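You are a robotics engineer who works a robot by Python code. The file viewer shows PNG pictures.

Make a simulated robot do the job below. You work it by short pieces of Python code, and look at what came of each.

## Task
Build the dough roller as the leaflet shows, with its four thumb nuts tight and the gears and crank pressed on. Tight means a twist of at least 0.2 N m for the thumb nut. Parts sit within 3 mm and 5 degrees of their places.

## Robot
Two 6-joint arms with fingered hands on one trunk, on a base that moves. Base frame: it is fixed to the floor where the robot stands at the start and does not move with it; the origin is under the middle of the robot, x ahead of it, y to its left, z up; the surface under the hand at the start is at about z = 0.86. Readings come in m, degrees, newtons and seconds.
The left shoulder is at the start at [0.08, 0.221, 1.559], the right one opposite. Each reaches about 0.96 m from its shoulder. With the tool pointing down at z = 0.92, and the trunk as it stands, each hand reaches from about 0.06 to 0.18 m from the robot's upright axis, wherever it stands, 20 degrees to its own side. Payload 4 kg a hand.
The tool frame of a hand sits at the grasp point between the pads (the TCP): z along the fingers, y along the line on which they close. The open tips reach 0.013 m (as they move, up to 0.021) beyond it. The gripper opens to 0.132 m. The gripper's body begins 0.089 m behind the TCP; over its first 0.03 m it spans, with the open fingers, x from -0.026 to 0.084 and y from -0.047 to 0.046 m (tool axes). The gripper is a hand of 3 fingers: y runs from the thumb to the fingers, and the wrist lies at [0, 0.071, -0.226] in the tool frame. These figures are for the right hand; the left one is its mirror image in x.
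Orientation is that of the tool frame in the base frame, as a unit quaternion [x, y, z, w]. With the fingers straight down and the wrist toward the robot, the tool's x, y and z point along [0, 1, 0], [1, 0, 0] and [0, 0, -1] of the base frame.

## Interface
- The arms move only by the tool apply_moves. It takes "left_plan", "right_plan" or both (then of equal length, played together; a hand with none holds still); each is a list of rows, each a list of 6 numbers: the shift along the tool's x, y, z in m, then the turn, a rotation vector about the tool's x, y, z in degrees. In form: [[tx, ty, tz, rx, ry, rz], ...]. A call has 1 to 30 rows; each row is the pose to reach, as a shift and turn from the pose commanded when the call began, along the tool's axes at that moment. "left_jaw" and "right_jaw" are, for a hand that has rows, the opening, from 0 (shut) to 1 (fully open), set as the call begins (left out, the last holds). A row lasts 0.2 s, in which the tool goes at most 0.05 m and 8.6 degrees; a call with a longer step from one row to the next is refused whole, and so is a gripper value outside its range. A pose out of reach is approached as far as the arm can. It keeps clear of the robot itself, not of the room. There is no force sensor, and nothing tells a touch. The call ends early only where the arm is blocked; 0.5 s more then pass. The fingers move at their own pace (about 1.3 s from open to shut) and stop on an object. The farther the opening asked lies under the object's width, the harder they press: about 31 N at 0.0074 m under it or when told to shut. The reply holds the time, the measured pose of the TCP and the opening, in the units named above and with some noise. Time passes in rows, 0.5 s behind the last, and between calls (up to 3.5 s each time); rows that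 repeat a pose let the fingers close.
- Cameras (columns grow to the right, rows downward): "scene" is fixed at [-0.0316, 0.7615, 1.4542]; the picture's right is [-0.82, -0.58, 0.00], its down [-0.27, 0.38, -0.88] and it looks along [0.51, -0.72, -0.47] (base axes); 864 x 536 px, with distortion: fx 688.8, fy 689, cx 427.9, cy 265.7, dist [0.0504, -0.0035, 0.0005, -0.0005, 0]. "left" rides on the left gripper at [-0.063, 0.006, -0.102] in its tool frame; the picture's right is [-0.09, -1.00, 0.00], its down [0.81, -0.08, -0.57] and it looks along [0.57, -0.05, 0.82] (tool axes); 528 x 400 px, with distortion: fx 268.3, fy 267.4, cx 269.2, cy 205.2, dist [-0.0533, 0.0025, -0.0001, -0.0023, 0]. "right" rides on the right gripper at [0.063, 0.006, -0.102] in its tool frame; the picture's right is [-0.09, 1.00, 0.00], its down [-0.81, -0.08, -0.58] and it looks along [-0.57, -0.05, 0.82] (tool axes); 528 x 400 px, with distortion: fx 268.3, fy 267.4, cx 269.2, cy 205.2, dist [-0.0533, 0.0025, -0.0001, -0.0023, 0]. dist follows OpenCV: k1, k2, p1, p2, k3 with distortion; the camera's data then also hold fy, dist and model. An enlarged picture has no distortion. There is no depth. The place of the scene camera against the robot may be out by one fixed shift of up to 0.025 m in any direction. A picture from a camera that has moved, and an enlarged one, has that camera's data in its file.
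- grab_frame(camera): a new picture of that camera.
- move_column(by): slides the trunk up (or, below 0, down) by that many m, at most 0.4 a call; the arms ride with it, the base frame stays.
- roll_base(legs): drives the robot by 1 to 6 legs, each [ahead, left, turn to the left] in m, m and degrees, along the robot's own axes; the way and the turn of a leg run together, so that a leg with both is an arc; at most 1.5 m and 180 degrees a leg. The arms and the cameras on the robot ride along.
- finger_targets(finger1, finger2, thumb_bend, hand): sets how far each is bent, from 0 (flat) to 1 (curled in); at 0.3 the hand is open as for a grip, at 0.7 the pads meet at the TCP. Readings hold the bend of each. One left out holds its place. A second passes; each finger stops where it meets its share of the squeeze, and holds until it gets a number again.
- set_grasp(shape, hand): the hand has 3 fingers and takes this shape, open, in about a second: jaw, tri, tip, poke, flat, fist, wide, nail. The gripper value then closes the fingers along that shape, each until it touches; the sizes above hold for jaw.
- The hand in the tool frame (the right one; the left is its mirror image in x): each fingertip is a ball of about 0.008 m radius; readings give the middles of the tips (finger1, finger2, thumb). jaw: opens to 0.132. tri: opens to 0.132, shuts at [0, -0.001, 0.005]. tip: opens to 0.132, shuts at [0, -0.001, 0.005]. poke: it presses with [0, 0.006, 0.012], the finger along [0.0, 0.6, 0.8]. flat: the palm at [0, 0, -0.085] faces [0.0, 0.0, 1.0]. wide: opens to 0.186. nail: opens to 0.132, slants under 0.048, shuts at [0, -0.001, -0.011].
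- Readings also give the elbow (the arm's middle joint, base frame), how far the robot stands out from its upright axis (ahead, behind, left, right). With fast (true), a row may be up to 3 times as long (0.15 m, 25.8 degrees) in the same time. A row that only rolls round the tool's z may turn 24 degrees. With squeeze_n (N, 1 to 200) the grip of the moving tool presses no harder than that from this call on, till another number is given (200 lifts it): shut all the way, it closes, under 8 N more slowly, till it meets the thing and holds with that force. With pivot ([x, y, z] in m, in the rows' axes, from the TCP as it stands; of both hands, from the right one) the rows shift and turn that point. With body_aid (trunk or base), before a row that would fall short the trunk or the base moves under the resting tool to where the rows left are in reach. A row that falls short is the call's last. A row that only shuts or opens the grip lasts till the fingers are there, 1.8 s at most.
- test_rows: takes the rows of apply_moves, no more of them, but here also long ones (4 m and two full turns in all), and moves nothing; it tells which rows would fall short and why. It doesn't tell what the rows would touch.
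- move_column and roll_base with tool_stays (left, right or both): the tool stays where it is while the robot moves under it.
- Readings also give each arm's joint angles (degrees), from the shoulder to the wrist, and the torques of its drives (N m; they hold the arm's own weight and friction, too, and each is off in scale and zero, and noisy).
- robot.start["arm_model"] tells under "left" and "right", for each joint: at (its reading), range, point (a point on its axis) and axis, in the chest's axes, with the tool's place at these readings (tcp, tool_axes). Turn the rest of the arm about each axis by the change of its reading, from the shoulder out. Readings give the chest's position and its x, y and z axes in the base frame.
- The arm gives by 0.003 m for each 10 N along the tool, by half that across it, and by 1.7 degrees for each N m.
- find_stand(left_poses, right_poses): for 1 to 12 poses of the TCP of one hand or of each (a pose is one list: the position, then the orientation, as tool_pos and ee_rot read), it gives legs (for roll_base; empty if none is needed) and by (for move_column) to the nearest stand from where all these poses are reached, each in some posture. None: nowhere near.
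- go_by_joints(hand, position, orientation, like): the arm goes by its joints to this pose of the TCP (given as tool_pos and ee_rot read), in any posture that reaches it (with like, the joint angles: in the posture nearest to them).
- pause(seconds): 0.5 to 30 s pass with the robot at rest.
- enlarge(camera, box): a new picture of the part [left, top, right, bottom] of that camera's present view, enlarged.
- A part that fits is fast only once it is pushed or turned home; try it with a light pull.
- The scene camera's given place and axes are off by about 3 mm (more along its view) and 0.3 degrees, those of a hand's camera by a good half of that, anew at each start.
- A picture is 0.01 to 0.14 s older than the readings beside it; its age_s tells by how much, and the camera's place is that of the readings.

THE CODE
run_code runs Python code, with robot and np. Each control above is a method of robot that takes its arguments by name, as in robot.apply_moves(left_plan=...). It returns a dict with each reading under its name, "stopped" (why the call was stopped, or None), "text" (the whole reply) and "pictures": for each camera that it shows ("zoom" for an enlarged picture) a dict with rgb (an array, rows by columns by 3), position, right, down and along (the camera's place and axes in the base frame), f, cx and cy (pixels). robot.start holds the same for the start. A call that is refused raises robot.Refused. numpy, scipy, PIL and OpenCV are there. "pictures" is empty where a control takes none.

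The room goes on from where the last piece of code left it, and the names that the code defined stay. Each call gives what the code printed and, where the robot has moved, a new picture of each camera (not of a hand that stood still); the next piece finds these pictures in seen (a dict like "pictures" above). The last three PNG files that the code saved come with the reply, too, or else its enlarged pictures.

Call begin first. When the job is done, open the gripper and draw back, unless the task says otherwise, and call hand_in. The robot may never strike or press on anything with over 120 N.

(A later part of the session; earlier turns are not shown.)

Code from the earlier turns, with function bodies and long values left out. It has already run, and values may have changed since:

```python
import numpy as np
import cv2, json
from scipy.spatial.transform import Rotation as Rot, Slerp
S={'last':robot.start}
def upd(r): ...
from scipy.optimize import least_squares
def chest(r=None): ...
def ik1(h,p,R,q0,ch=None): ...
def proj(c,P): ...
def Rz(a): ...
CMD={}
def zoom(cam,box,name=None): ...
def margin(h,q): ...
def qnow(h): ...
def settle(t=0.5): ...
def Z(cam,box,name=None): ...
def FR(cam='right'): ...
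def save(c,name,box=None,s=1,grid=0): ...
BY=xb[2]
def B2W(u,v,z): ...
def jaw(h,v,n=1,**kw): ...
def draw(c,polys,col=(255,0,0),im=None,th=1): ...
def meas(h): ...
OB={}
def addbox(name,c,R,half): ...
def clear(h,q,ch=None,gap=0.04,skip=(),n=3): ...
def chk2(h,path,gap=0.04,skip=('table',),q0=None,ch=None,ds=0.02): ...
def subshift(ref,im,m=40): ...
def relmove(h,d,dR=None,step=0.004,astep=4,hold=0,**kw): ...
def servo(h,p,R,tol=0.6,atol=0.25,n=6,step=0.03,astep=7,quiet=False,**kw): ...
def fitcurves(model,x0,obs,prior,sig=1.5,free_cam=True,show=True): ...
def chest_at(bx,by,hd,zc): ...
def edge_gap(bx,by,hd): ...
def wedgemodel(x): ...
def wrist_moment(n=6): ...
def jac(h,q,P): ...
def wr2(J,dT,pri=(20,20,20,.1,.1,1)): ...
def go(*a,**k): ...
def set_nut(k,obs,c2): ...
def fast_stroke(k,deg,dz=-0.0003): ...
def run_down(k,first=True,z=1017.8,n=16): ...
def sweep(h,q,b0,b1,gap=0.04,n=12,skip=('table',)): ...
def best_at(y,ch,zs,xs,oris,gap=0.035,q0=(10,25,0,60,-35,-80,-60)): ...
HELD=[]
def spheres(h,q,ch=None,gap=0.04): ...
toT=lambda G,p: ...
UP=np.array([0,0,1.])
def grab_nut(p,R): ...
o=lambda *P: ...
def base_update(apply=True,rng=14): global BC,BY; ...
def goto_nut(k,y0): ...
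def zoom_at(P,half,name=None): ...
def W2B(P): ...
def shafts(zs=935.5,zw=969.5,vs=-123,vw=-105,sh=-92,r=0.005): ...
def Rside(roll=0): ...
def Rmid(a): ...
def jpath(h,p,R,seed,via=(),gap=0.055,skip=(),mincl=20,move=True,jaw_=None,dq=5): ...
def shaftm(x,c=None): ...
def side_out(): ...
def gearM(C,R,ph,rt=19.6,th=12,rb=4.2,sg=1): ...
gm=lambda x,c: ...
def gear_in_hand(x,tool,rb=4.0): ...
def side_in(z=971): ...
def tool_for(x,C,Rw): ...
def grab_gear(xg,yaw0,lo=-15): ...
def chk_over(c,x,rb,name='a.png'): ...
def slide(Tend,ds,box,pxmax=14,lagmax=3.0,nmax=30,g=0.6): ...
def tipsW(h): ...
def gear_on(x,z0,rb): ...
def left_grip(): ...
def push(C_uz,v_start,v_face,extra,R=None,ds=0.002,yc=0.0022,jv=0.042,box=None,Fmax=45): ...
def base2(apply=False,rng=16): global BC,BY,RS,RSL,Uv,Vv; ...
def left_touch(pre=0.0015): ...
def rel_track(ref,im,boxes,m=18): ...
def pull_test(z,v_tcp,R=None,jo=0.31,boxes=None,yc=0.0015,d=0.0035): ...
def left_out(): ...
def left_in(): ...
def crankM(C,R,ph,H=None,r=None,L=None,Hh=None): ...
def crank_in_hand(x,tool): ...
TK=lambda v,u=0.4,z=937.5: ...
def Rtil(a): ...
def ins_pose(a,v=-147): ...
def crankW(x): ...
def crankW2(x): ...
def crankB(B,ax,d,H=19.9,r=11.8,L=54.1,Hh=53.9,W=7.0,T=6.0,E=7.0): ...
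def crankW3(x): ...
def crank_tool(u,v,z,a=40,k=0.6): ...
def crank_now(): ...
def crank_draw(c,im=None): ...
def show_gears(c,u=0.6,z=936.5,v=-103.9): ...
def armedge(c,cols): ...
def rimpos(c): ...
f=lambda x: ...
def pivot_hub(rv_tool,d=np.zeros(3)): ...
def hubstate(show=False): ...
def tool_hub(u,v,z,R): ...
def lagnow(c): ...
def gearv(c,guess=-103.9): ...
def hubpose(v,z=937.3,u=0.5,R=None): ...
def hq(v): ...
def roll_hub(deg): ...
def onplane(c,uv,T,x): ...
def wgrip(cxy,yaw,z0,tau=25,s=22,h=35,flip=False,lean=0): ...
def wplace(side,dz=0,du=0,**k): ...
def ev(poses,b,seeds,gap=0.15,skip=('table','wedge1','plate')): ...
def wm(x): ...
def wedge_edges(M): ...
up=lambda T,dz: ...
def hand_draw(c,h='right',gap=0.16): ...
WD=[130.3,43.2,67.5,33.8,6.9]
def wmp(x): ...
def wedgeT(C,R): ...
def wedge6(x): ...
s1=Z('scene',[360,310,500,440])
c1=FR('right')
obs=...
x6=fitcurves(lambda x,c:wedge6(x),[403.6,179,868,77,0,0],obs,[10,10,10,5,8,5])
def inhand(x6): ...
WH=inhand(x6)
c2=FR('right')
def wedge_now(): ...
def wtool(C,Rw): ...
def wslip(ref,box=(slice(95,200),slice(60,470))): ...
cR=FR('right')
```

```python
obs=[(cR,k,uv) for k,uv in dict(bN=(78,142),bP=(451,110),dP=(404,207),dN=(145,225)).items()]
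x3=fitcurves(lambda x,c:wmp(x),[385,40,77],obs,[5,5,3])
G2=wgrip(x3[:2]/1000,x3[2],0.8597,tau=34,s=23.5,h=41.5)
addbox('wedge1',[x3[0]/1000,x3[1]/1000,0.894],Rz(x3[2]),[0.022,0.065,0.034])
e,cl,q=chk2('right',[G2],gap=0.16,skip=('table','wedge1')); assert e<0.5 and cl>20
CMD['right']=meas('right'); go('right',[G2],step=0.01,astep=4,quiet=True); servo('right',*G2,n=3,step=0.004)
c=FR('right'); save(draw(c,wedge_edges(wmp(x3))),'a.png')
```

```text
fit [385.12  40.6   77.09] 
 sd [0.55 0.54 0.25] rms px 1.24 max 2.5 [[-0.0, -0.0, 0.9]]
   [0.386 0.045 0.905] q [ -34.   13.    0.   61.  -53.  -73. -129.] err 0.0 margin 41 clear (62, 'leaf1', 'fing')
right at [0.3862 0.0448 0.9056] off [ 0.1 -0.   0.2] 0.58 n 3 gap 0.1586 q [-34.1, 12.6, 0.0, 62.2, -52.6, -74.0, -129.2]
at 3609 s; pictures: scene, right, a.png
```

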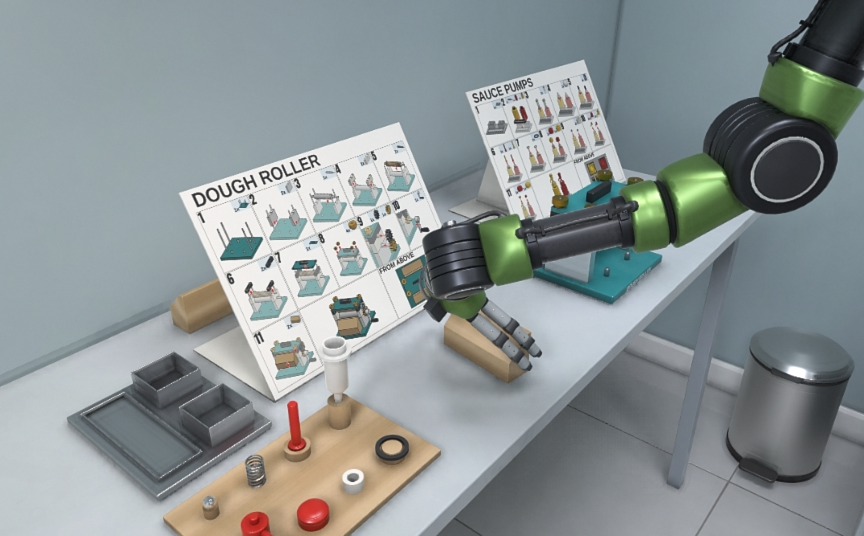

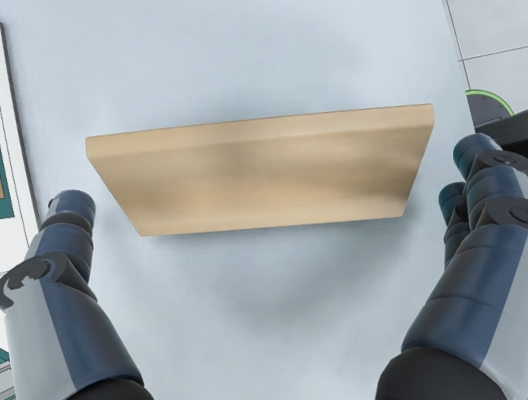

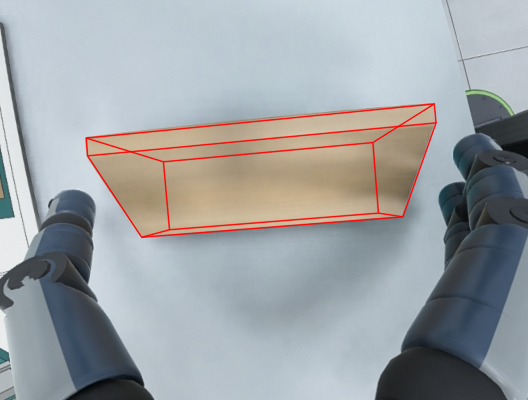

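```python
jaw('right',0.75,n=2,squeeze_n=20); jaw('right',0.5,n=4,squeeze_n=20); settle(); print(S['last']['right_finger_gap'],S['last']['right_fingertips'],S['last']['right_bend'])
c0=FR('right'); Tg=meas('right')
for i in range(2): relmove('right',UP*0.008)
settle(); upd(robot.pause(seconds=1)); c1=FR('right'); print(S['last']['right_finger_gap'],S['last']['right_fingertips'])
for box in ((slice(115,175),slice(70,130)),(slice(85,145),slice(400,460)),(slice(205,255),slice(125,190))): print(subshift(c0['rgb'][box],c1['rgb'][box],10))
save(np.hstack([c0['rgb'],c1['rgb']]),'a.png'); s1=Z('scene',[420,280,560,395],'b.png')
```

```text
0.1251 [[0.0121, 0.0725, 0.0055], [-0.0119, 0.0728, 0.0053], [0.0002, -0.0734, 0.0031]] [0.31, 0.31, 0.32]
0.1251 [[0.0121, 0.0725, 0.0055], [-0.0119, 0.0728, 0.0053], [0.0002, -0.0734, 0.0031]]
(array([ 0.9374, -0.2381], dtype=float32), 0.9763256907463074)
(array([-1.3995, -0.1942], dtype=float32), 0.920504629611969)
(array([10, -1]), 0.7542661428451538)
at 3616 s; pictures: scene, right, a.png, b.png
```

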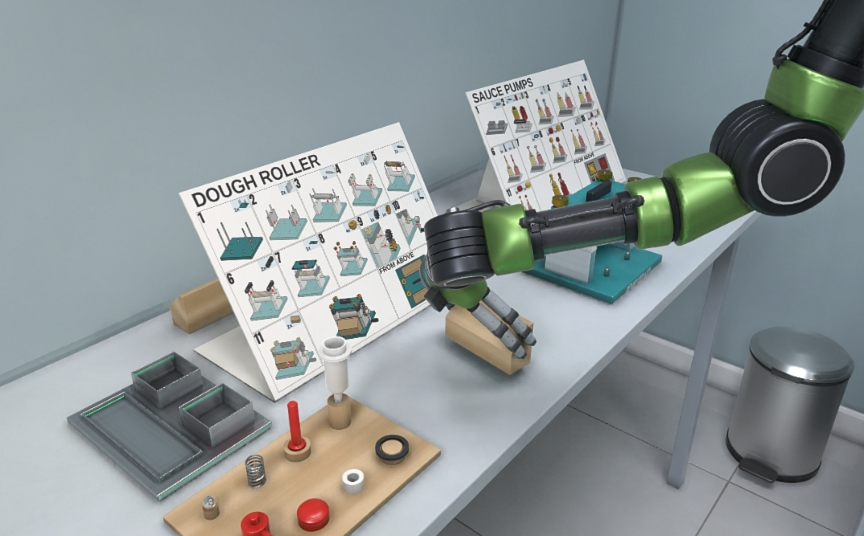

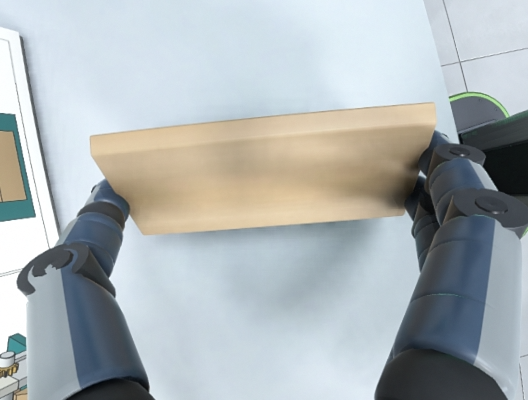

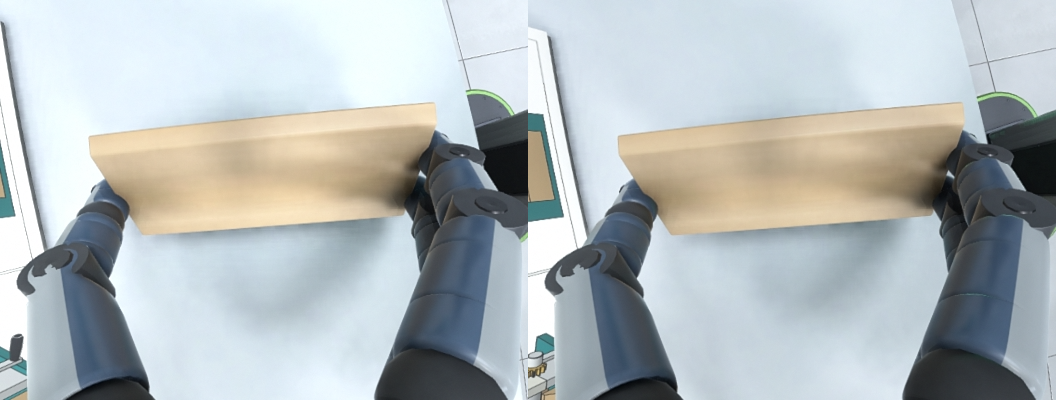

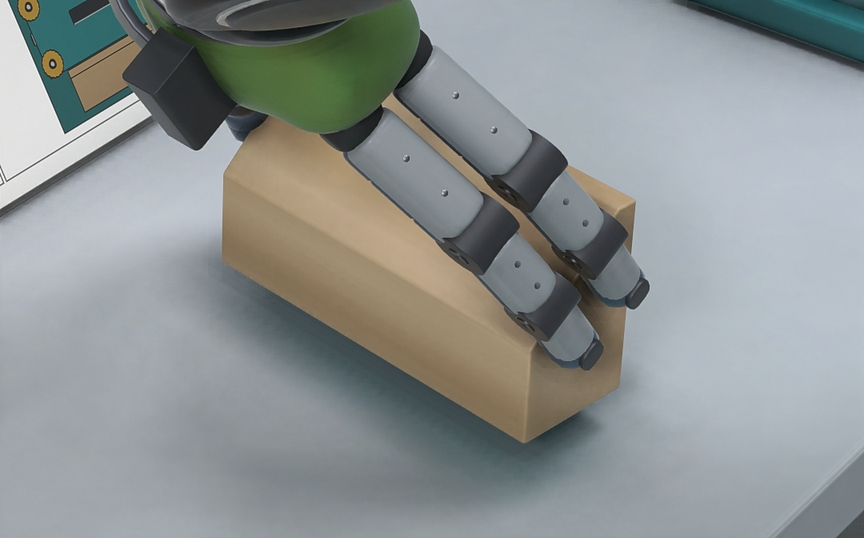

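```python
obs=[(c1,k,uv) for k,uv in dict(bN=(90,136),bP=(435,102),dN=(143,235),dP=(404,215)).items()]+[(s1,k,uv) for k,uv in dict(eP=(525,444),aP=(620,386),eN=(222,262),dN=(223,176),bP=(636,201),dP=(529,347)).items()]
x6=fitcurves(lambda x,c:wedge6(x),[385,40,875,77,0,0],obs,[10,10,10,5,0.6,0.6])
WH=inhand(x6); cW1=c1
def held_wedge():
    HELD[:]=[(WH[0]+WH[1].apply([sx,y,z]),r) for y in np.linspace(-0.055,0.055,7) for sx,z,r in ((-0.011,0.011,0.012),(0.011,0.011,0.012),(0.011,0.028,0.011),(-0.011,0.033,0.012),(-0.013,0.056,0.011))]
held_wedge(); del OB['wedge1']
Rv=Rz(72)*Rot.from_euler('y',-70,degrees=True)
pa=[wtool([0.385,0.04,0.95],Rz(77)),wtool([0.385,0.06,0.99],Rz(75)*Rot.from_euler('y',-35,degrees=True)),wtool([0.385,0.08,1.02],Rv)]
e,cl,q=chk2('right',pa,gap=0.13,skip=())
```

```text
fit [383.08  39.56 875.01  77.12  -0.19   0.24] 
 sd [0.48 0.59 0.58 0.2  0.35 0.21] rms px 1.14 max 3.0 [[-0.2, -0.2, 0.1], [0.5, 0.6, -0.3]]
tips (s,y,h) [[14.4, 71.5, 48.4], [34.5, 71.5, 35.1], [24.3, -74.5, 44.3]] depth [np.float64(8.9), np.float64(5.0), np.float64(5.2)]
   [0.387 0.045 0.996] q [ -34.   10.    0.   81.  -50.  -84. -142.] err 0.0 margin 30 clear (34, 'table', 'held')
   [0.38  0.038 1.031] q [ -19.   -4.    0.  110.  -22.  -72. -143.] err 0.0 margin 29 clear (94, 'table', 'held')
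   [0.373 0.04  1.041] q [   0.  -15.    0.  114.   17.  -50. -152.] err 0.0 margin 20 clear (124, 'table', 'held')
at 3616 s; pictures: none, as the robot has not moved
```

```python
CMD['right']=meas('right'); go('right',pa,step=0.02,astep=5,quiet=True); settle()
print(wslip(cW1))
sc_=FR('scene'); uv=proj(sc_,wedge_now()[0]+wedge_now()[1].apply([0,0,0.015]))[0]
sU=Z('scene',[int(uv[0]-80),int(uv[1]-62),int(uv[0]+80),int(uv[1]+62)]); save(sU['rgb'],'a.png')
```

```text
(array([0.7, 0.2], dtype=float32), 0.125)
at 3621 s; pictures: scene, right, a.png
```

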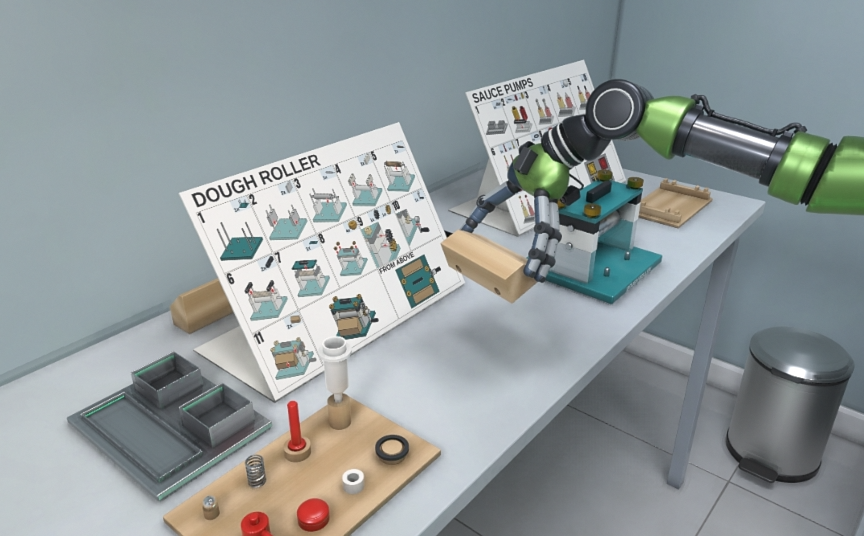

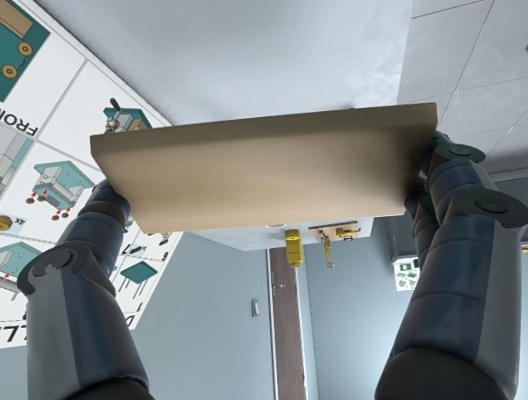

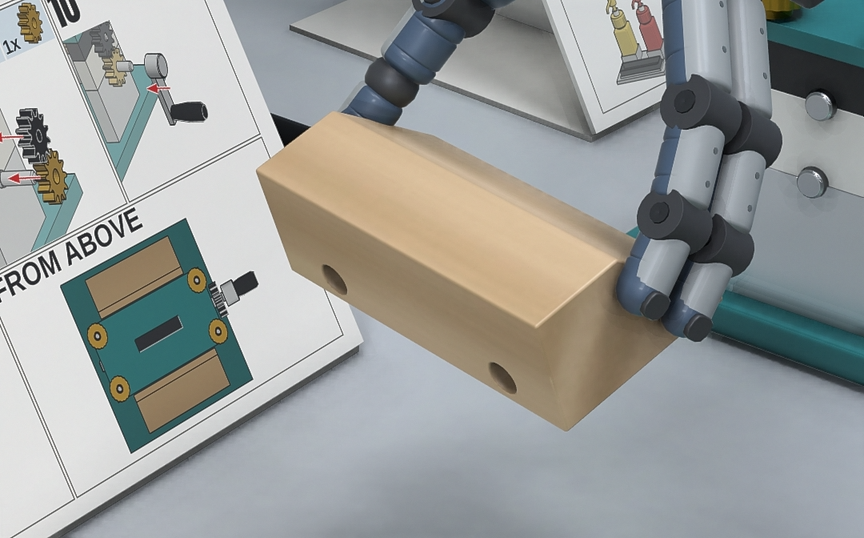

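```python
H=cv2.getPerspectiveTransform(np.float32([(256.5,172),(293,270),(567,431),(537,328)]),np.float32([(21.6,-65.15),(-21.6,-65.15),(-21.6,65.15),(21.6,65.15)]))
print(cv2.perspectiveTransform(np.float32([[(334.5,279.5),(503,378),(321,267),(347,293),(489,365),(517,392)]]),H)[0].round(1).tolist())
CMD['right']=meas('right'); go('right',[pa[1],wtool([0.385,0.03,0.93],Rz(77))],step=0.02,astep=5,quiet=True); settle(); print(wslip(cW1))
b1=[0.04,0.05,0,1.58]
Rr=Rz(BY)
way=[wtool([0.385,0.02,0.93],Rz(40)),wtool([0.385,-0.02,0.93],Rz(BY))]
e,cl,q=chk2('right',way,gap=0.13,skip=())
```

```text
[[-13.100000381469727, -40.099998474121094], [-13.399999618530273, 39.70000076293945], [-10.5, -45.900001525878906], [-16.600000381469727, -35.20000076293945], [-10.800000190734863, 34.29999923706055], [-16.5, 44.900001525878906]]
(array([ 0.8, -0.2], dtype=float32), 0.1262)
   [0.39  0.022 0.976] q [ -26.   22.    0.   60.  -48. -100. -117.] err 0.0 margin 15 clear (70, 'table', 'held')
   [ 0.39  -0.022  0.976] q [ -10.   32.    0.   44.  -33. -115.  -90.] err 3.0 margin 0 clear (68, 'table', 'held')
at 3625 s; pictures: scene, right
```

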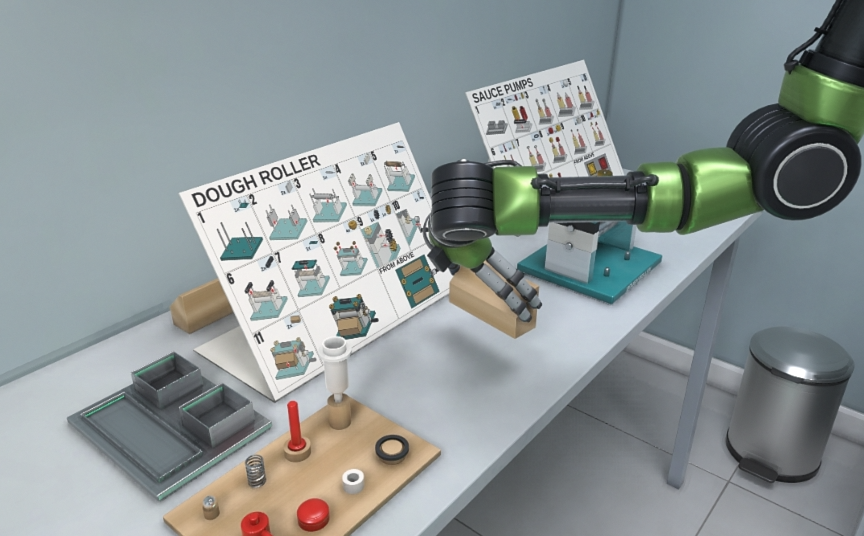

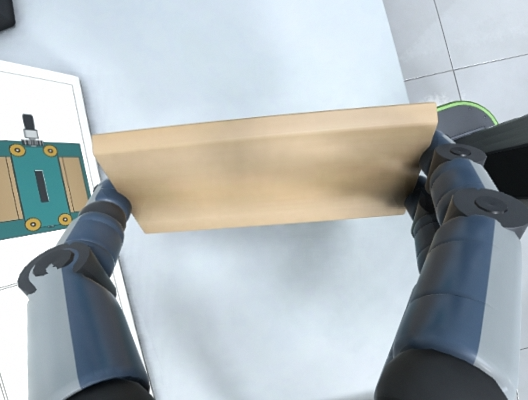

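```python
def Wr(yaw,tilt=0): return Rz(yaw)*Rot.from_euler('y',tilt,degrees=True)
def wp(u,v,z,side=1,dyaw=0,tilt=0): return wtool(B2W(side*u,v,z),Wr(BY+dyaw+(0 if side>0 else 180),tilt))
def chk3(h,path,b,q0,gap=0.13,skip=('table',),verbose=False):
    ch=chest_at(*b); q,e=ik1(h,path[0][0],path[0][1],q0,ch); p0,R0=path[0]; W_=e; mg=999; cl=(999,)
    for p1,R1 in path[1:]:
        rv=(R0.inv()*R1).as_rotvec(); n=int(max(1,np.ceil(np.linalg.norm(p1-p0)/0.03),np.ceil(np.degrees(np.linalg.norm(rv))/10)))
        for i in range(1,n+1):
            q,e=ik1(h,p0+(p1-p0)*i/n,R0*Rot.from_rotvec(rv*i/n),q,ch); W_=max(W_,e); mg=min(mg,margin(h,q)); cl=min(cl,clear(h,q,ch,gap,skip)[0])
        if verbose: print('   ',q.round(0),round(W_,1),round(mg),cl)
        p0,R0=p1,R1
    return round(W_,1),round(mg),cl,q.round(0)
way=[meas('right'),wtool([0.40,-0.01,0.92],Wr(45,-20)),wtool([0.42,-0.06,0.915],Wr(BY,-25)),wp(85,180,912,tilt=-25),wp(95,110,905,tilt=-15),wp(95,40,903,tilt=0),wp(90,0,902)]
for b in ([0.0,0.05,0,1.58],[0.03,0.1,0,1.58],[0.05,0.15,0,1.58],[0.08,0.2,0,1.58],[0.06,0.2,0,1.58],[0.1,0.25,0,1.58]):
    print(b,round(edge_gap(*b[:3]),2),chk3('right',way,b,qnow('right')))
```

```text
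[0.0, 0.05, 0, 1.58] 0.29 (np.float64(7.4), 0, (9, 'blockL', 'held'), array([  10.,   28.,    0.,   45.,  -44., -100., -105.]))
[0.03, 0.1, 0, 1.58] 0.27 (np.float64(0.2), 0, (9, 'blockL', 'held'), array([  16.,   24.,    0.,   52.,  -46.,  -98., -111.]))
[0.05, 0.15, 0, 1.58] 0.25 (np.float64(0.0), 4, (9, 'blockL', 'held'), array([  22.,   24.,    0.,   53.,  -48.,  -94., -115.]))
[0.08, 0.2, 0, 1.58] 0.22 (np.float64(0.0), 10, (9, 'blockL', 'held'), array([  29.,   22.,    0.,   55.,  -50.,  -89., -120.]))
[0.06, 0.2, 0, 1.58] 0.24 (np.float64(0.0), 10, (9, 'blockL', 'held'), array([  28.,   26.,    0.,   49.,  -50.,  -89., -118.]))
[0.1, 0.25, 0, 1.58] 0.21 (np.float64(0.0), 17, (9, 'blockL', 'held'), array([  35.,   25.,    0.,   52.,  -51.,  -84., -123.]))
at 3625 s; pictures: none, as the robot has not moved
```

```python
b=S['last']['robot x, y, heading']; d=Rz(-b[2]).apply([0.09-b[0],0.22-b[1],0])
r=upd(robot.roll_base(legs=[[float(d[0]),float(d[1]),0]],tool_stays='right')); CMD.clear()
print(r['stopped'],r['robot x, y, heading'],chest()[0],wedge_now()[0],qnow('right'),wslip(cW1))
e,cl,q=chk2('right',way[1:],gap=0.13,skip=('table',))
```

```text
None [0.0899, 0.2211, 0.8] [0.0923 0.2218 1.5783] [0.3855 0.0286 0.9295] [ -43.8  -20.9    0.   108.8  -50.8  -89.7 -133.4] (array([ 1. , -0.3], dtype=float32), 0.1262)
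   [ 0.393 -0.019  0.965] q [ -17.  -24.    0.  114.  -41.  -83. -119.] err 0.0 margin 26 clear (98, 'leaf1', 'held')
   [ 0.405 -0.06   0.959] q [  -0.  -16.    0.  108.  -40. -103.  -92.] err 0.0 margin 12 clear (77, 'blockL', 'fing')
   [ 0.458 -0.141  0.956] q [  14.   -7.    0.   99.  -41.  -94. -103.] err 0.0 margin 14 clear (21, 'blockL', 'fing')
   [ 0.47  -0.213  0.951] q [  23.    4.    0.   85.  -44.  -93. -114.] err 0.0 margin 21 clear (8, 'blockL', 'held')
   [ 0.476 -0.283  0.949] q [  28.   20.    0.   59.  -49.  -92. -120.] err 0.0 margin 22 clear (20, 'blockL', 'held')
   [ 0.468 -0.323  0.948] q [  33.   23.    0.   55.  -50.  -87. -122.] err 0.0 margin 25 clear (25, 'plate', 'held')
at 3630 s; pictures: scene, left
```

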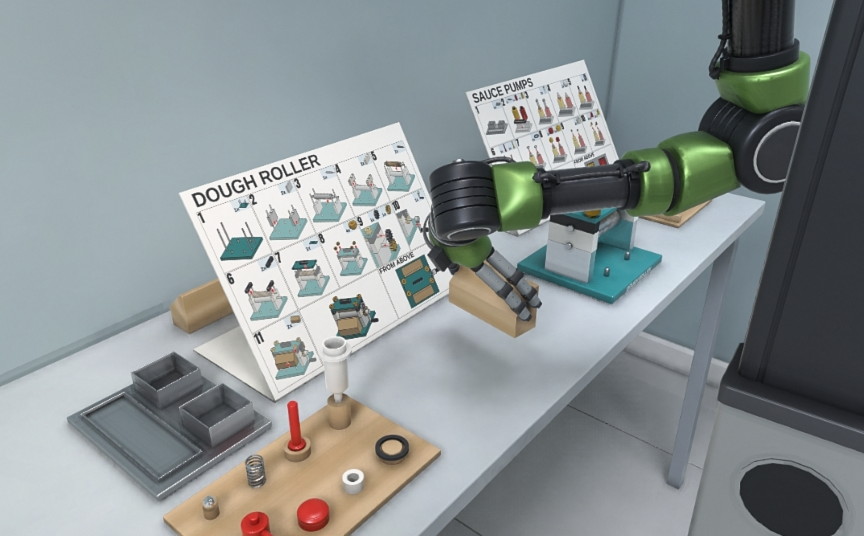

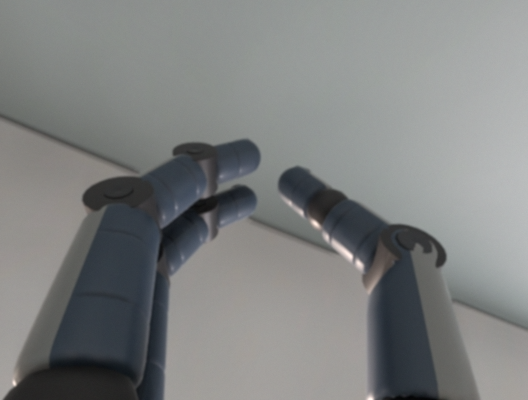

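```python
way=[wtool([0.40,-0.01,0.92],Wr(45,-20)),wtool([0.43,-0.05,0.915],Wr(BY,-25)),wp(100,195,912,tilt=-22),wp(106,110,905,tilt=-12),wp(104,40,903,tilt=0),wp(100,0,902)]
e,cl,q=chk2('right',way,gap=0.13,skip=('table',)); assert e<0.3 and cl>=18
CMD['right']=meas('right'); go('right',way[:2],step=0.02,astep=5,quiet=True); print(wslip(cW1))
go('right',way[2:],step=0.02,astep=5,quiet=True); servo('right',*way[-1],n=2,step=0.004); print(wslip(cW1))
PINS=lambda side,u=52:[B2W(side*u,v,z) for v in (40,-40) for z in (876,892)]
c=FR('right'); save(draw(c,[np.array(PINS(1)[:2]),np.array(PINS(1)[2:])]+wedge_edges(wedgeT(*wedge_now()))),'a.png')
```

```text
[ 0.393 -0.019  0.965] q [ -17.  -24.    0.  114.  -41.  -83. -119.] err 0.0 margin 26 clear (98, 'leaf1', 'held')
   [ 0.415 -0.05   0.959] q [  -2.  -15.    0.  107.  -40. -104.  -91.] err 0.0 margin 11 clear (87, 'blockL', 'fing')
   [ 0.476 -0.128  0.957] q [  11.   -3.    0.   95.  -41.  -98. -103.] err 0.0 margin 12 clear (42, 'blockL', 'fing')
   [ 0.483 -0.214  0.952] q [  22.    8.    0.   79.  -44.  -94. -114.] err 0.0 margin 18 clear (25, 'blockL', 'held')
   [ 0.485 -0.284  0.949] q [  28.   22.    0.   56.  -49.  -91. -119.] err 0.0 margin 21 clear (25, 'plate', 'held')
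   [ 0.478 -0.324  0.948] q [  32.   24.    0.   52.  -50.  -87. -121.] err 0.0 margin 25 clear (25, 'plate', 'held')
(array([ 1.4, -0.3], dtype=float32), 0.1262)
right at [ 0.4779 -0.3234  0.9485] off [-0.2  0.2  0. ] 0.53 n 2 gap 0.1262 q [32.5, 23.6, 0.0, 53.6, -50.0, -87.8, -121.7]
(array([ 1.8, -0.7], dtype=float32), 0.1262)
at 3640 s; pictures: scene, right, a.png
```

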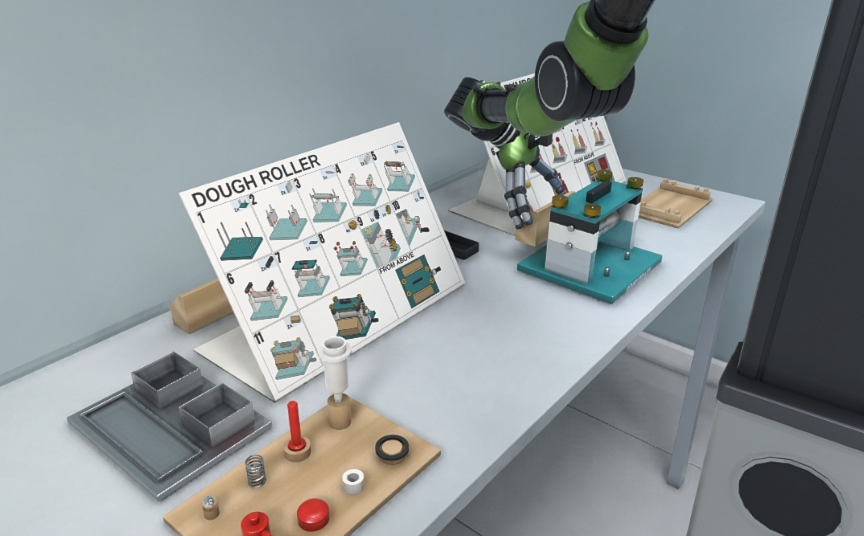

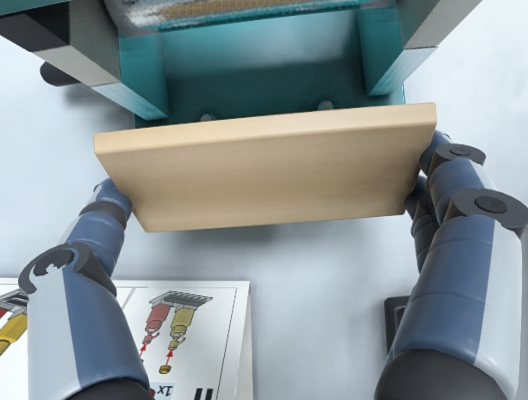

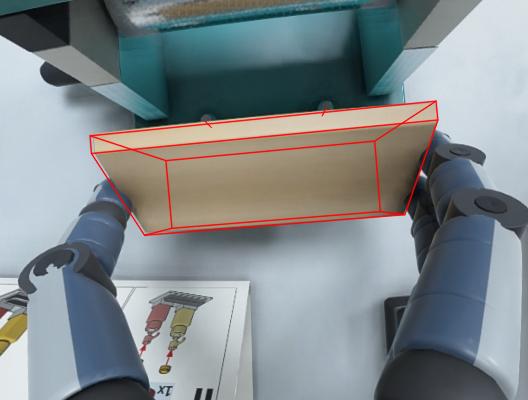

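```python
servo('right',*wp(112,0,902),n=2,step=0.004); settle()
cP=Z('right',[185,40,355,169]); save(cP['rgb'],'a.png')
cF=FR('right'); cL=Z('right',[70,115,230,245]); cRr=Z('right',[310,90,470,230]); save(np.hstack([cL['rgb'],cRr['rgb']]),'b.png')
sP=Z('scene',[485,190,615,290]); save(sP['rgb'],'c.png')
```

```text
right at [ 0.4899 -0.3255  0.949 ] off [-0.2 -0.9  0.6] 0.3 n 2 gap 0.1255 q [31.7, 25.4, 0.0, 50.7, -50.3, -87.1, -120.3]
at 3642 s; pictures: scene, right, a.png, b.png, c.png
```

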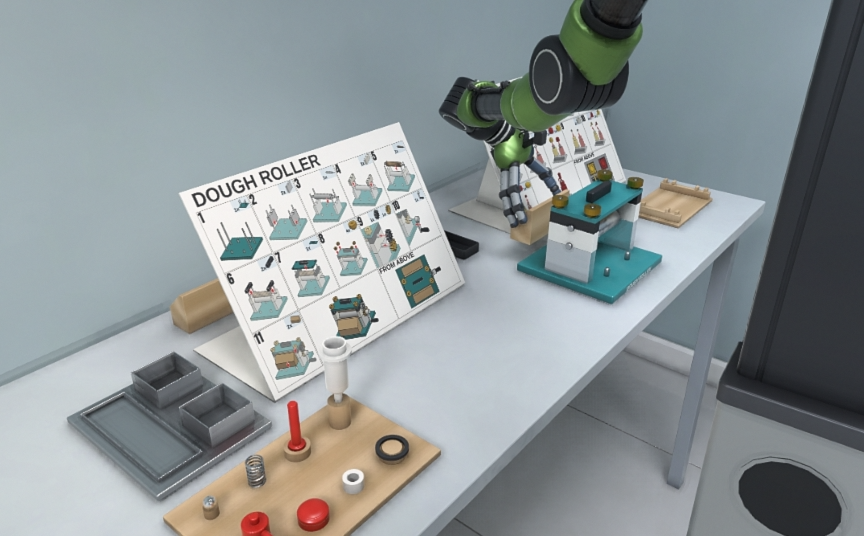

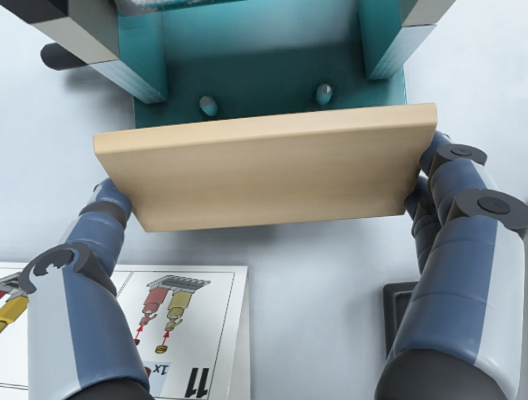

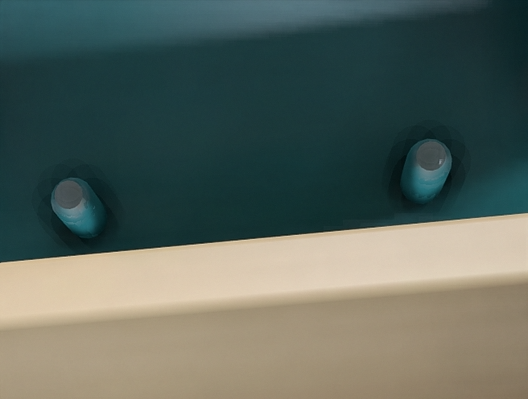

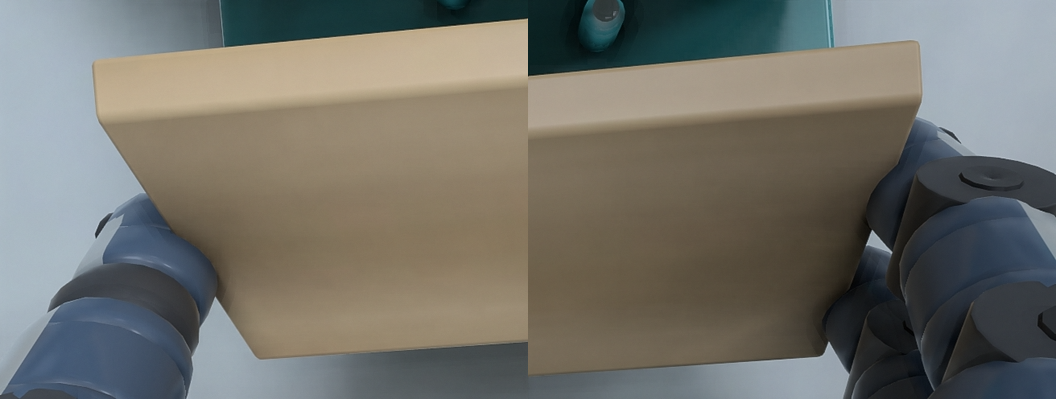

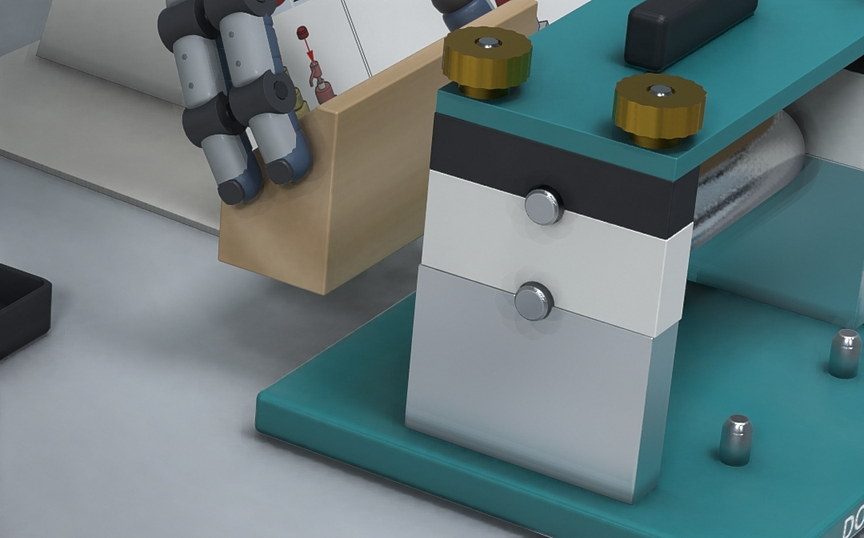

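```python
def fit_wedge_pins(hobs,sobs,pobs,side,x0,pri_tilt=1.0):
    def f(x):
        M=wedge6(x[:6]); r=[]
        for c,k,uv in hobs: r+=list((proj(c,M[k][0])[0]-uv)/1.5)
        for c,k,uv in sobs: cc=dict(c); cc['position']=c['position']+x[10:13]/1000; r+=list((proj(cc,M[k][0])[0]-uv)/1.2)
        for c,v,z,uv in pobs:
            d=Rz(x[8]).apply([0,v,0]); r+=list((proj(c,B2W(side*52+x[6]+d[0],x[7]+d[1],z+x[9]))[0]-uv)/1.0)
        f.m=len(r)
        return np.r_[r,(x[:6]-x0)/[5,5,5,3,pri_tilt,pri_tilt],x[6:10]/[3,3,2,0.7],x[10:13]/1.0]
    s=least_squares(f,np.r_[x0,np.zeros(7)]); sd=np.sqrt(np.diag(np.linalg.inv(s.jac.T@s.jac)))
    print('wedge',W2B(s.x[:3]/1000),(s.x[3:6]-[BY,0,0]).round(2),'pins du,dv,dyaw,dz',s.x[6:10].round(2),'scene off',s.x[10:].round(1),'\n sd',sd.round(2),'res',s.fun[:f.m].round(1)); return s.x
C_,R_=wedge_now(); x0=np.r_[C_*1000,R_.as_euler('ZYX',degrees=True)]; print(W2B(C_),x0[3:]-[BY,0,0])
hobs=[(cL,'bN',(93,62)),(cL,'cN',(98,122)),(cL,'dN',(259,359)),(cRr,'bP',(391,40)),(cRr,'cP',(394,102)),(cRr,'dP',(295,356))]
sobs=[(sP,'aP',(324,294)),(sP,'eP',(218,260)),(sP,'bP',(336,111))]
pobs=[(cP,-40,892,(68,193)),(cP,40,892,(431,154))]
xf=fit_wedge_pins(hobs,sobs,pobs,1,x0)
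E=wedge_edges(wedge6(xf[:6])); save(draw(sP,E+[np.array(PINS(-1)[:2]),np.array(PINS(-1)[2:])]),'a.png'); save(np.hstack([draw(cL,E),draw(cRr,E)]),'b.png')
```

```text
[111.7  -0.8 902.8] [ 0.0863  0.0456 -0.1907]
wedge [111.1  -0.1 901.4] [-0.51  0.91  0.31] pins du,dv,dyaw,dz [-0.8  -0.33  0.02  0.03] scene off [ 0.2  0.2 -0. ] 
 sd [0.24 0.14 0.14 0.1  0.23 0.32 0.25 0.16 0.22 0.49 0.48 0.83 0.59] res [-0.1  1.9 -0.  -2.4  0.2  0.6  0.2  2.5  0.1 -3.  -0.6  0.5  0.   0.4  0.1  0.5 -0.2 -0.8  0.   0.  -0.   0. ]
at 3642 s; pictures: a.png, b.png
```

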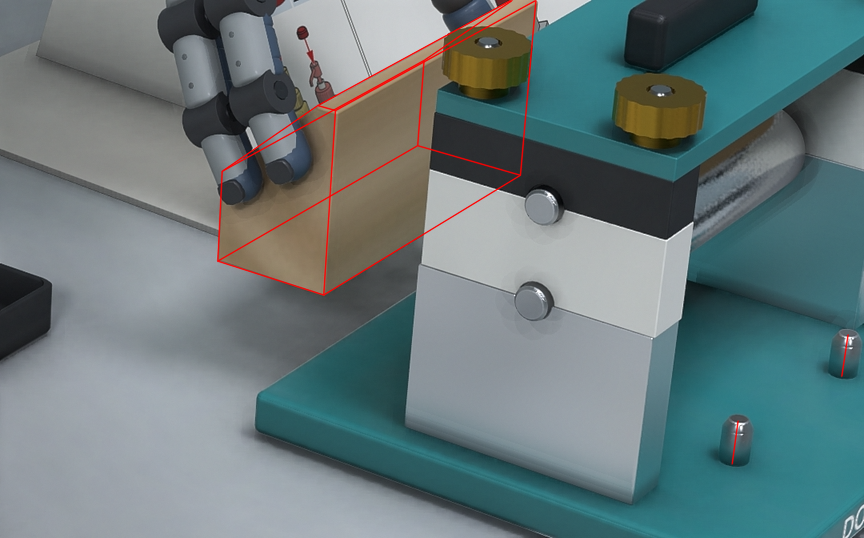

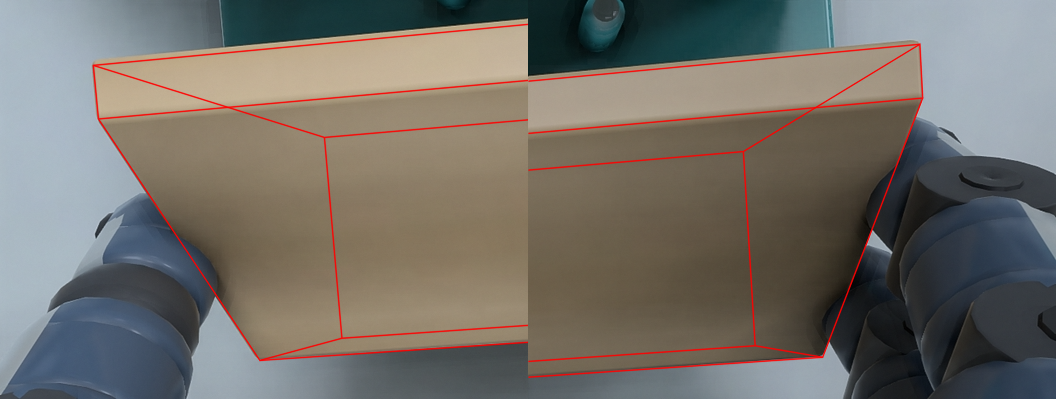

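```python
WD[4]=7.7
WH=inhand(xf[:6]); held_wedge(); cW1=cF
CMD['right']=meas('right'); go('right',[wp(75,-0.3,900)],step=0.008,quiet=True); servo('right',*wp(64.7,-0.3,897),n=4,step=0.004); print(W2B(wedge_now()[0]),wslip(cW1))
WB=[70,95,230,216]
def wlower(u,v,z_end,side=1,ds=0.002,pxmax=5,lagmax=3.0,nmax=20):
    pe,R=wp(u,v,z_end,side); p0=meas('right')[0]; tot=0; T0=wrist_moment(2); ra=zoom('right',WB)['rgb']; rb=zoom('right',[330,80,490,201])['rgb']
    for i in range(nmax):
        pm,Rm=meas('right'); rem=pm[2]-pe[2]
        if rem<0.0003: return True
        e=(pe-pm)*[1,1,0]; d=min(ds,rem+0.0004); tot+=d
        relmove('right',-UP*d+0.6*e,Rot.from_rotvec((R*Rm.inv()).as_rotvec()*0.4))
        pm,Rm=CMD['right']; lag=(tot-(p0[2]-pm[2]))*1000; F=Rz(-BY).apply(wr2(jac('right',qnow('right'),pm),wrist_moment(2)-T0)[:3])
        sa=subshift(ra[100:220,55:150],zoom('right',WB)['rgb'][100:220,55:150],16)[0]; sb=subshift(rb[50:170,305:390],zoom('right',[330,80,490,201])['rgb'][50:170,305:390],16)[0]
        print('  at',W2B(wedge_now()[0]),'lag %.1f'%lag,'slip',np.round(sa,0),np.round(sb,0),'F',F.round(0))
        if max(np.hypot(*sa),np.hypot(*sb))>pxmax or lag>lagmax: print('  guard stop'); return False
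ok=wlower(64.7,-0.3,884,pxmax=7)
sP2=Z('scene',[485,190,615,290]); save(sP2['rgb'],'c.png')
```

```text
tips (s,y,h) [[14.4, 71.7, 50.8], [33.9, 70.2, 35.3], [23.7, -73.2, 46.1]] depth [np.float64(7.2), np.float64(5.2), np.float64(4.3)]
right at [ 0.4427 -0.3209  0.9451] off [-0.1  0.3  0.2] 0.13 n 1 gap 0.1254 q [34.1, 16.1, 0.0, 64.3, -50.6, -87.0, -124.7]
[ 64.7  -0.  897.2] (array([-1.6, -4.7], dtype=float32), 0.1254)
  at [ 65.7  -0.6 893.9] lag -0.7 slip [ -1. -10.] [  0. -11.] F [ 0.  0. -0.]
  guard stop
at 3648 s; pictures: scene, right, c.png
```

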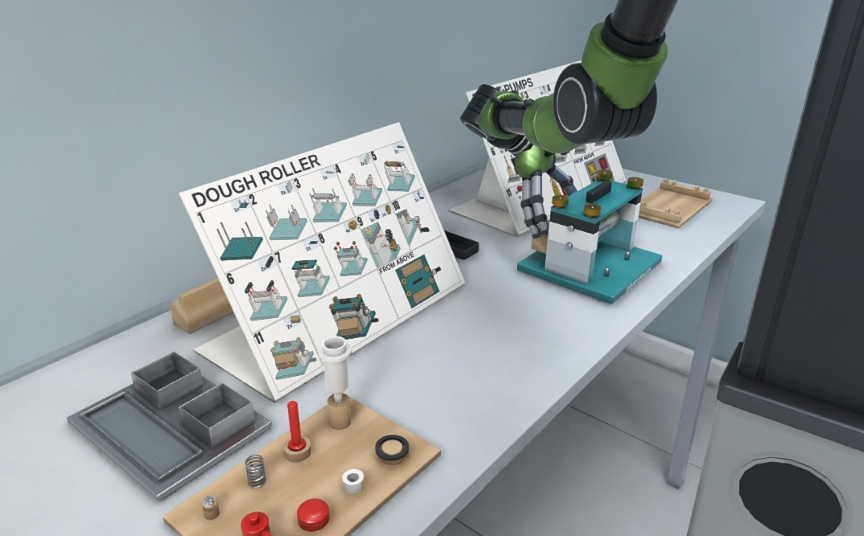

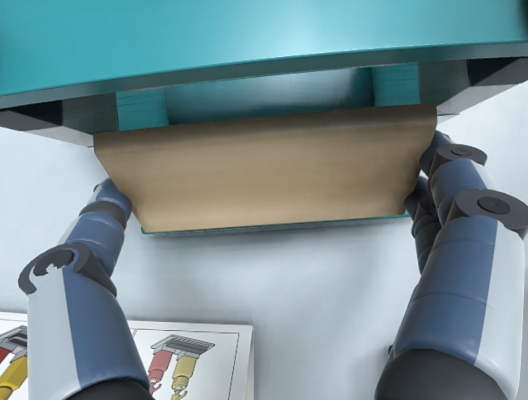

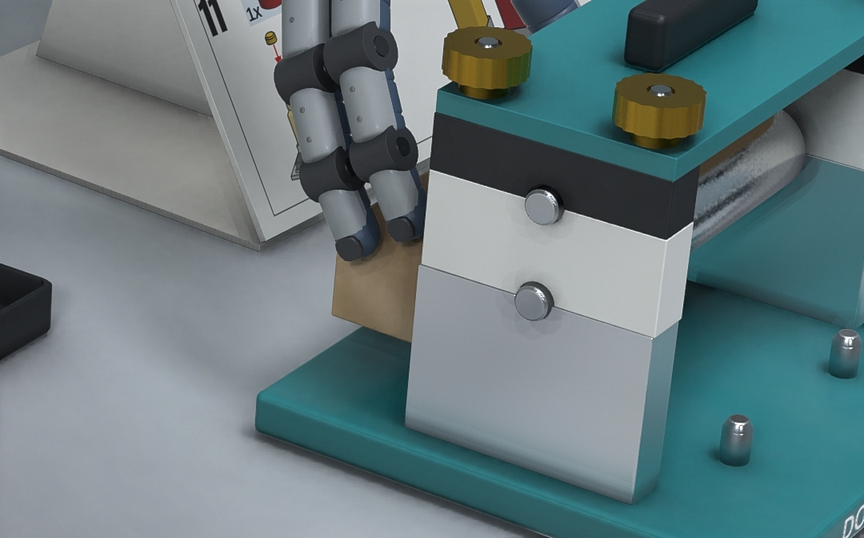

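```python
def woodmask(c):
    a=cv2.GaussianBlur(c['rgb'].astype(np.float32),(0,0),0.7); return np.clip(((a[...,0]-a[...,2])/(a.sum(2)+20)-0.0)/0.05,0,1).astype(np.float32)
def wtrack(ref,c,pts=((97,142),(433,110),(148,228)),h=13,m=8):
    A,B=woodmask(ref),woodmask(c); out=[]
    for x,y in pts:
        s=cv2.matchTemplate(B[y-h-m:y+h+m,x-h-m:x+h+m],A[y-h:y+h,x-h:x+h],cv2.TM_SQDIFF); s=cv2.resize(s,None,fx=5,fy=5,interpolation=cv2.INTER_CUBIC); _,_,(u,w),_=cv2.minMaxLoc(s); out.append(((u-2)/5-m,(w-2)/5-m))
    return np.array(out).round(1)
print(wtrack(cW1,FR('right')).tolist())
def wlower(u,v,z_end,side=1,ds=0.002,pxmax=3,lagmax=3.0,nmax=20,pts=((97,142),(433,110),(148,228))):
    pe,R=wp(u,v,z_end,side); p0=meas('right')[0]; tot=0; T0=wrist_moment(2); ref=FR('right')
    for i in range(nmax):
        pm,Rm=meas('right'); rem=pm[2]-pe[2]
        if rem<0.0003: return True
        e=(pe-pm)*[1,1,0]; d=min(ds,rem+0.0004); tot+=d
        relmove('right',-UP*d+0.6*e,Rot.from_rotvec((R*Rm.inv()).as_rotvec()*0.4))
        pm,Rm=CMD['right']; lag=(tot-(p0[2]-pm[2]))*1000; F=Rz(-BY).apply(wr2(jac('right',qnow('right'),pm),wrist_moment(2)-T0)[:3]); sl=wtrack(ref,FR('right'),pts)
        print('  at',W2B(wedge_now()[0]),'lag %.1f'%lag,'slip',sl.tolist(),'F',F.round(0))
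        if np.abs(sl).max()>pxmax or lag>lagmax: print('  guard stop'); return False
ok=wlower(64.7,-0.3,884)
sP2=Z('scene',[485,190,615,290]); save(sP2['rgb'],'c.png')
```

```text
[[0.8, 0.4], [-0.8, 1.2], [0.0, -0.2]]
  at [ 64.4   0.6 892.2] lag 0.3 slip [[-0.2, 0.0], [-0.6, 0.2], [-0.4, -0.4]] F [-1. -0. -0.]
  at [ 64.1  -1.1 891.3] lag 1.5 slip [[0.2, 0.0], [-0.2, 0.2], [0.2, -0.4]] F [-0.  0.  1.]
  at [ 65.   -0.2 889.4] lag 2.0 slip [[0.2, 0.2], [0.8, 0.2], [0.4, -0.6]] F [-0. -2. -2.]
  at [ 63.4  -0.2 886.5] lag 0.5 slip [[0.8, 0.0], [0.0, 0.2], [0.6, -0.4]] F [-0. -1.  0.]
  at [ 64.1  -0.6 885. ] lag 1.1 slip [[1.2, 0.0], [1.2, 0.4], [1.2, -1.0]] F [ 1. -2.  0.]
  at [ 65.1  -0.5 883.9] lag 1.5 slip [[1.2, 0.0], [1.0, 0.4], [1.2, -1.0]] F [ 0. -2. -0.]
at 3658 s; pictures: scene, right, c.png
```

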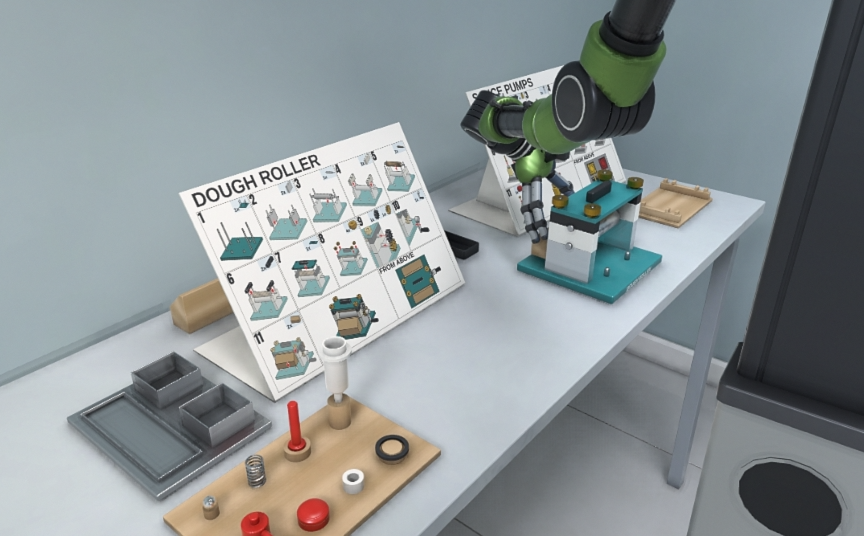

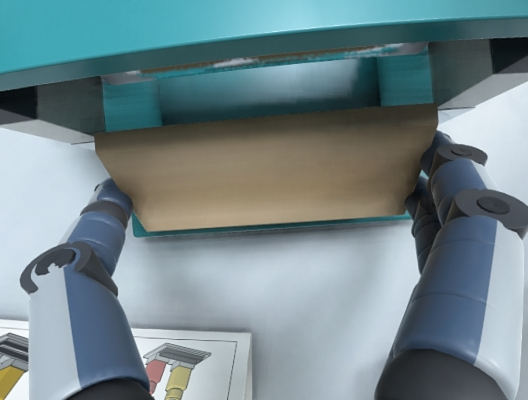

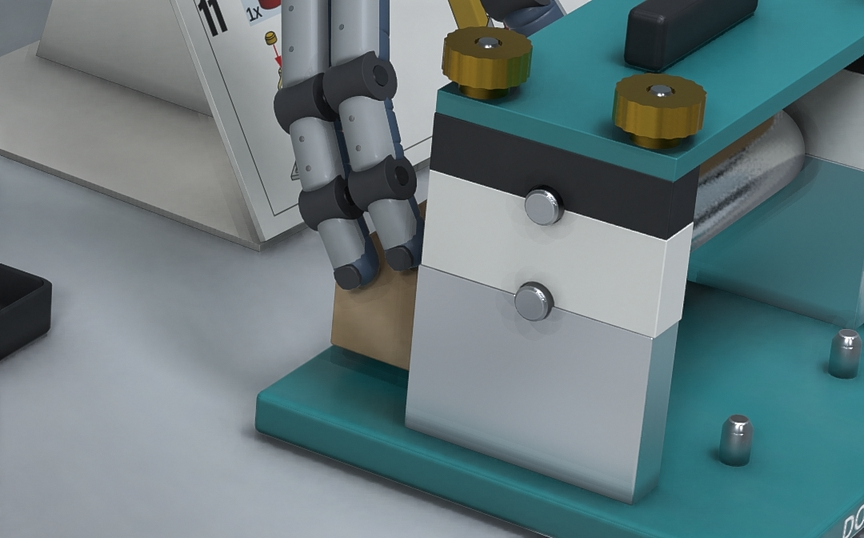

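```python
ok=wlower(64.7,0.2,874,lagmax=3.5,nmax=8)
sP2=Z('scene',[485,190,615,290]); save(draw(sP2,wedge_edges(wedgeT(B2W(65.5,0,876),Rz(BY))),th=1),'a.png'); save(sP2['rgb'],'c.png')
```

```text
at [ 64.3  -0.7 881.6] lag -0.0 slip [[-0.2, 0.2], [-0.6, 0.0], [-0.2, 0.0]] F [-0. -0.  0.]
  at [ 65.1   0.2 880. ] lag 0.3 slip [[-1.2, 0.4], [-2.4, 0.0], [-1.2, 0.0]] F [1. 1. 1.]
  at [ 65.4   0.4 877.2] lag -0.7 slip [[-1.8, 0.6], [-2.6, 0.0], [-1.6, 0.0]] F [-0.  2. -1.]
  at [ 65.5   0.3 877. ] lag 1.2 slip [[-2.0, 0.4], [-2.4, -0.2], [-1.6, -0.2]] F [ 1.  0. -3.]
  at [ 65.5   0.4 876.9] lag 3.1 slip [[-2.2, 0.6], [-2.0, 0.2], [-1.8, 0.0]] F [-1.  1. -4.]
  at [ 65.6   0.7 877. ] lag 4.8 slip [[-2.6, 0.4], [-1.6, -0.2], [-2.0, 0.0]] F [ 0.  1. -9.]
  guard stop
at 3668 s; pictures: scene, right, a.png, c.png
```

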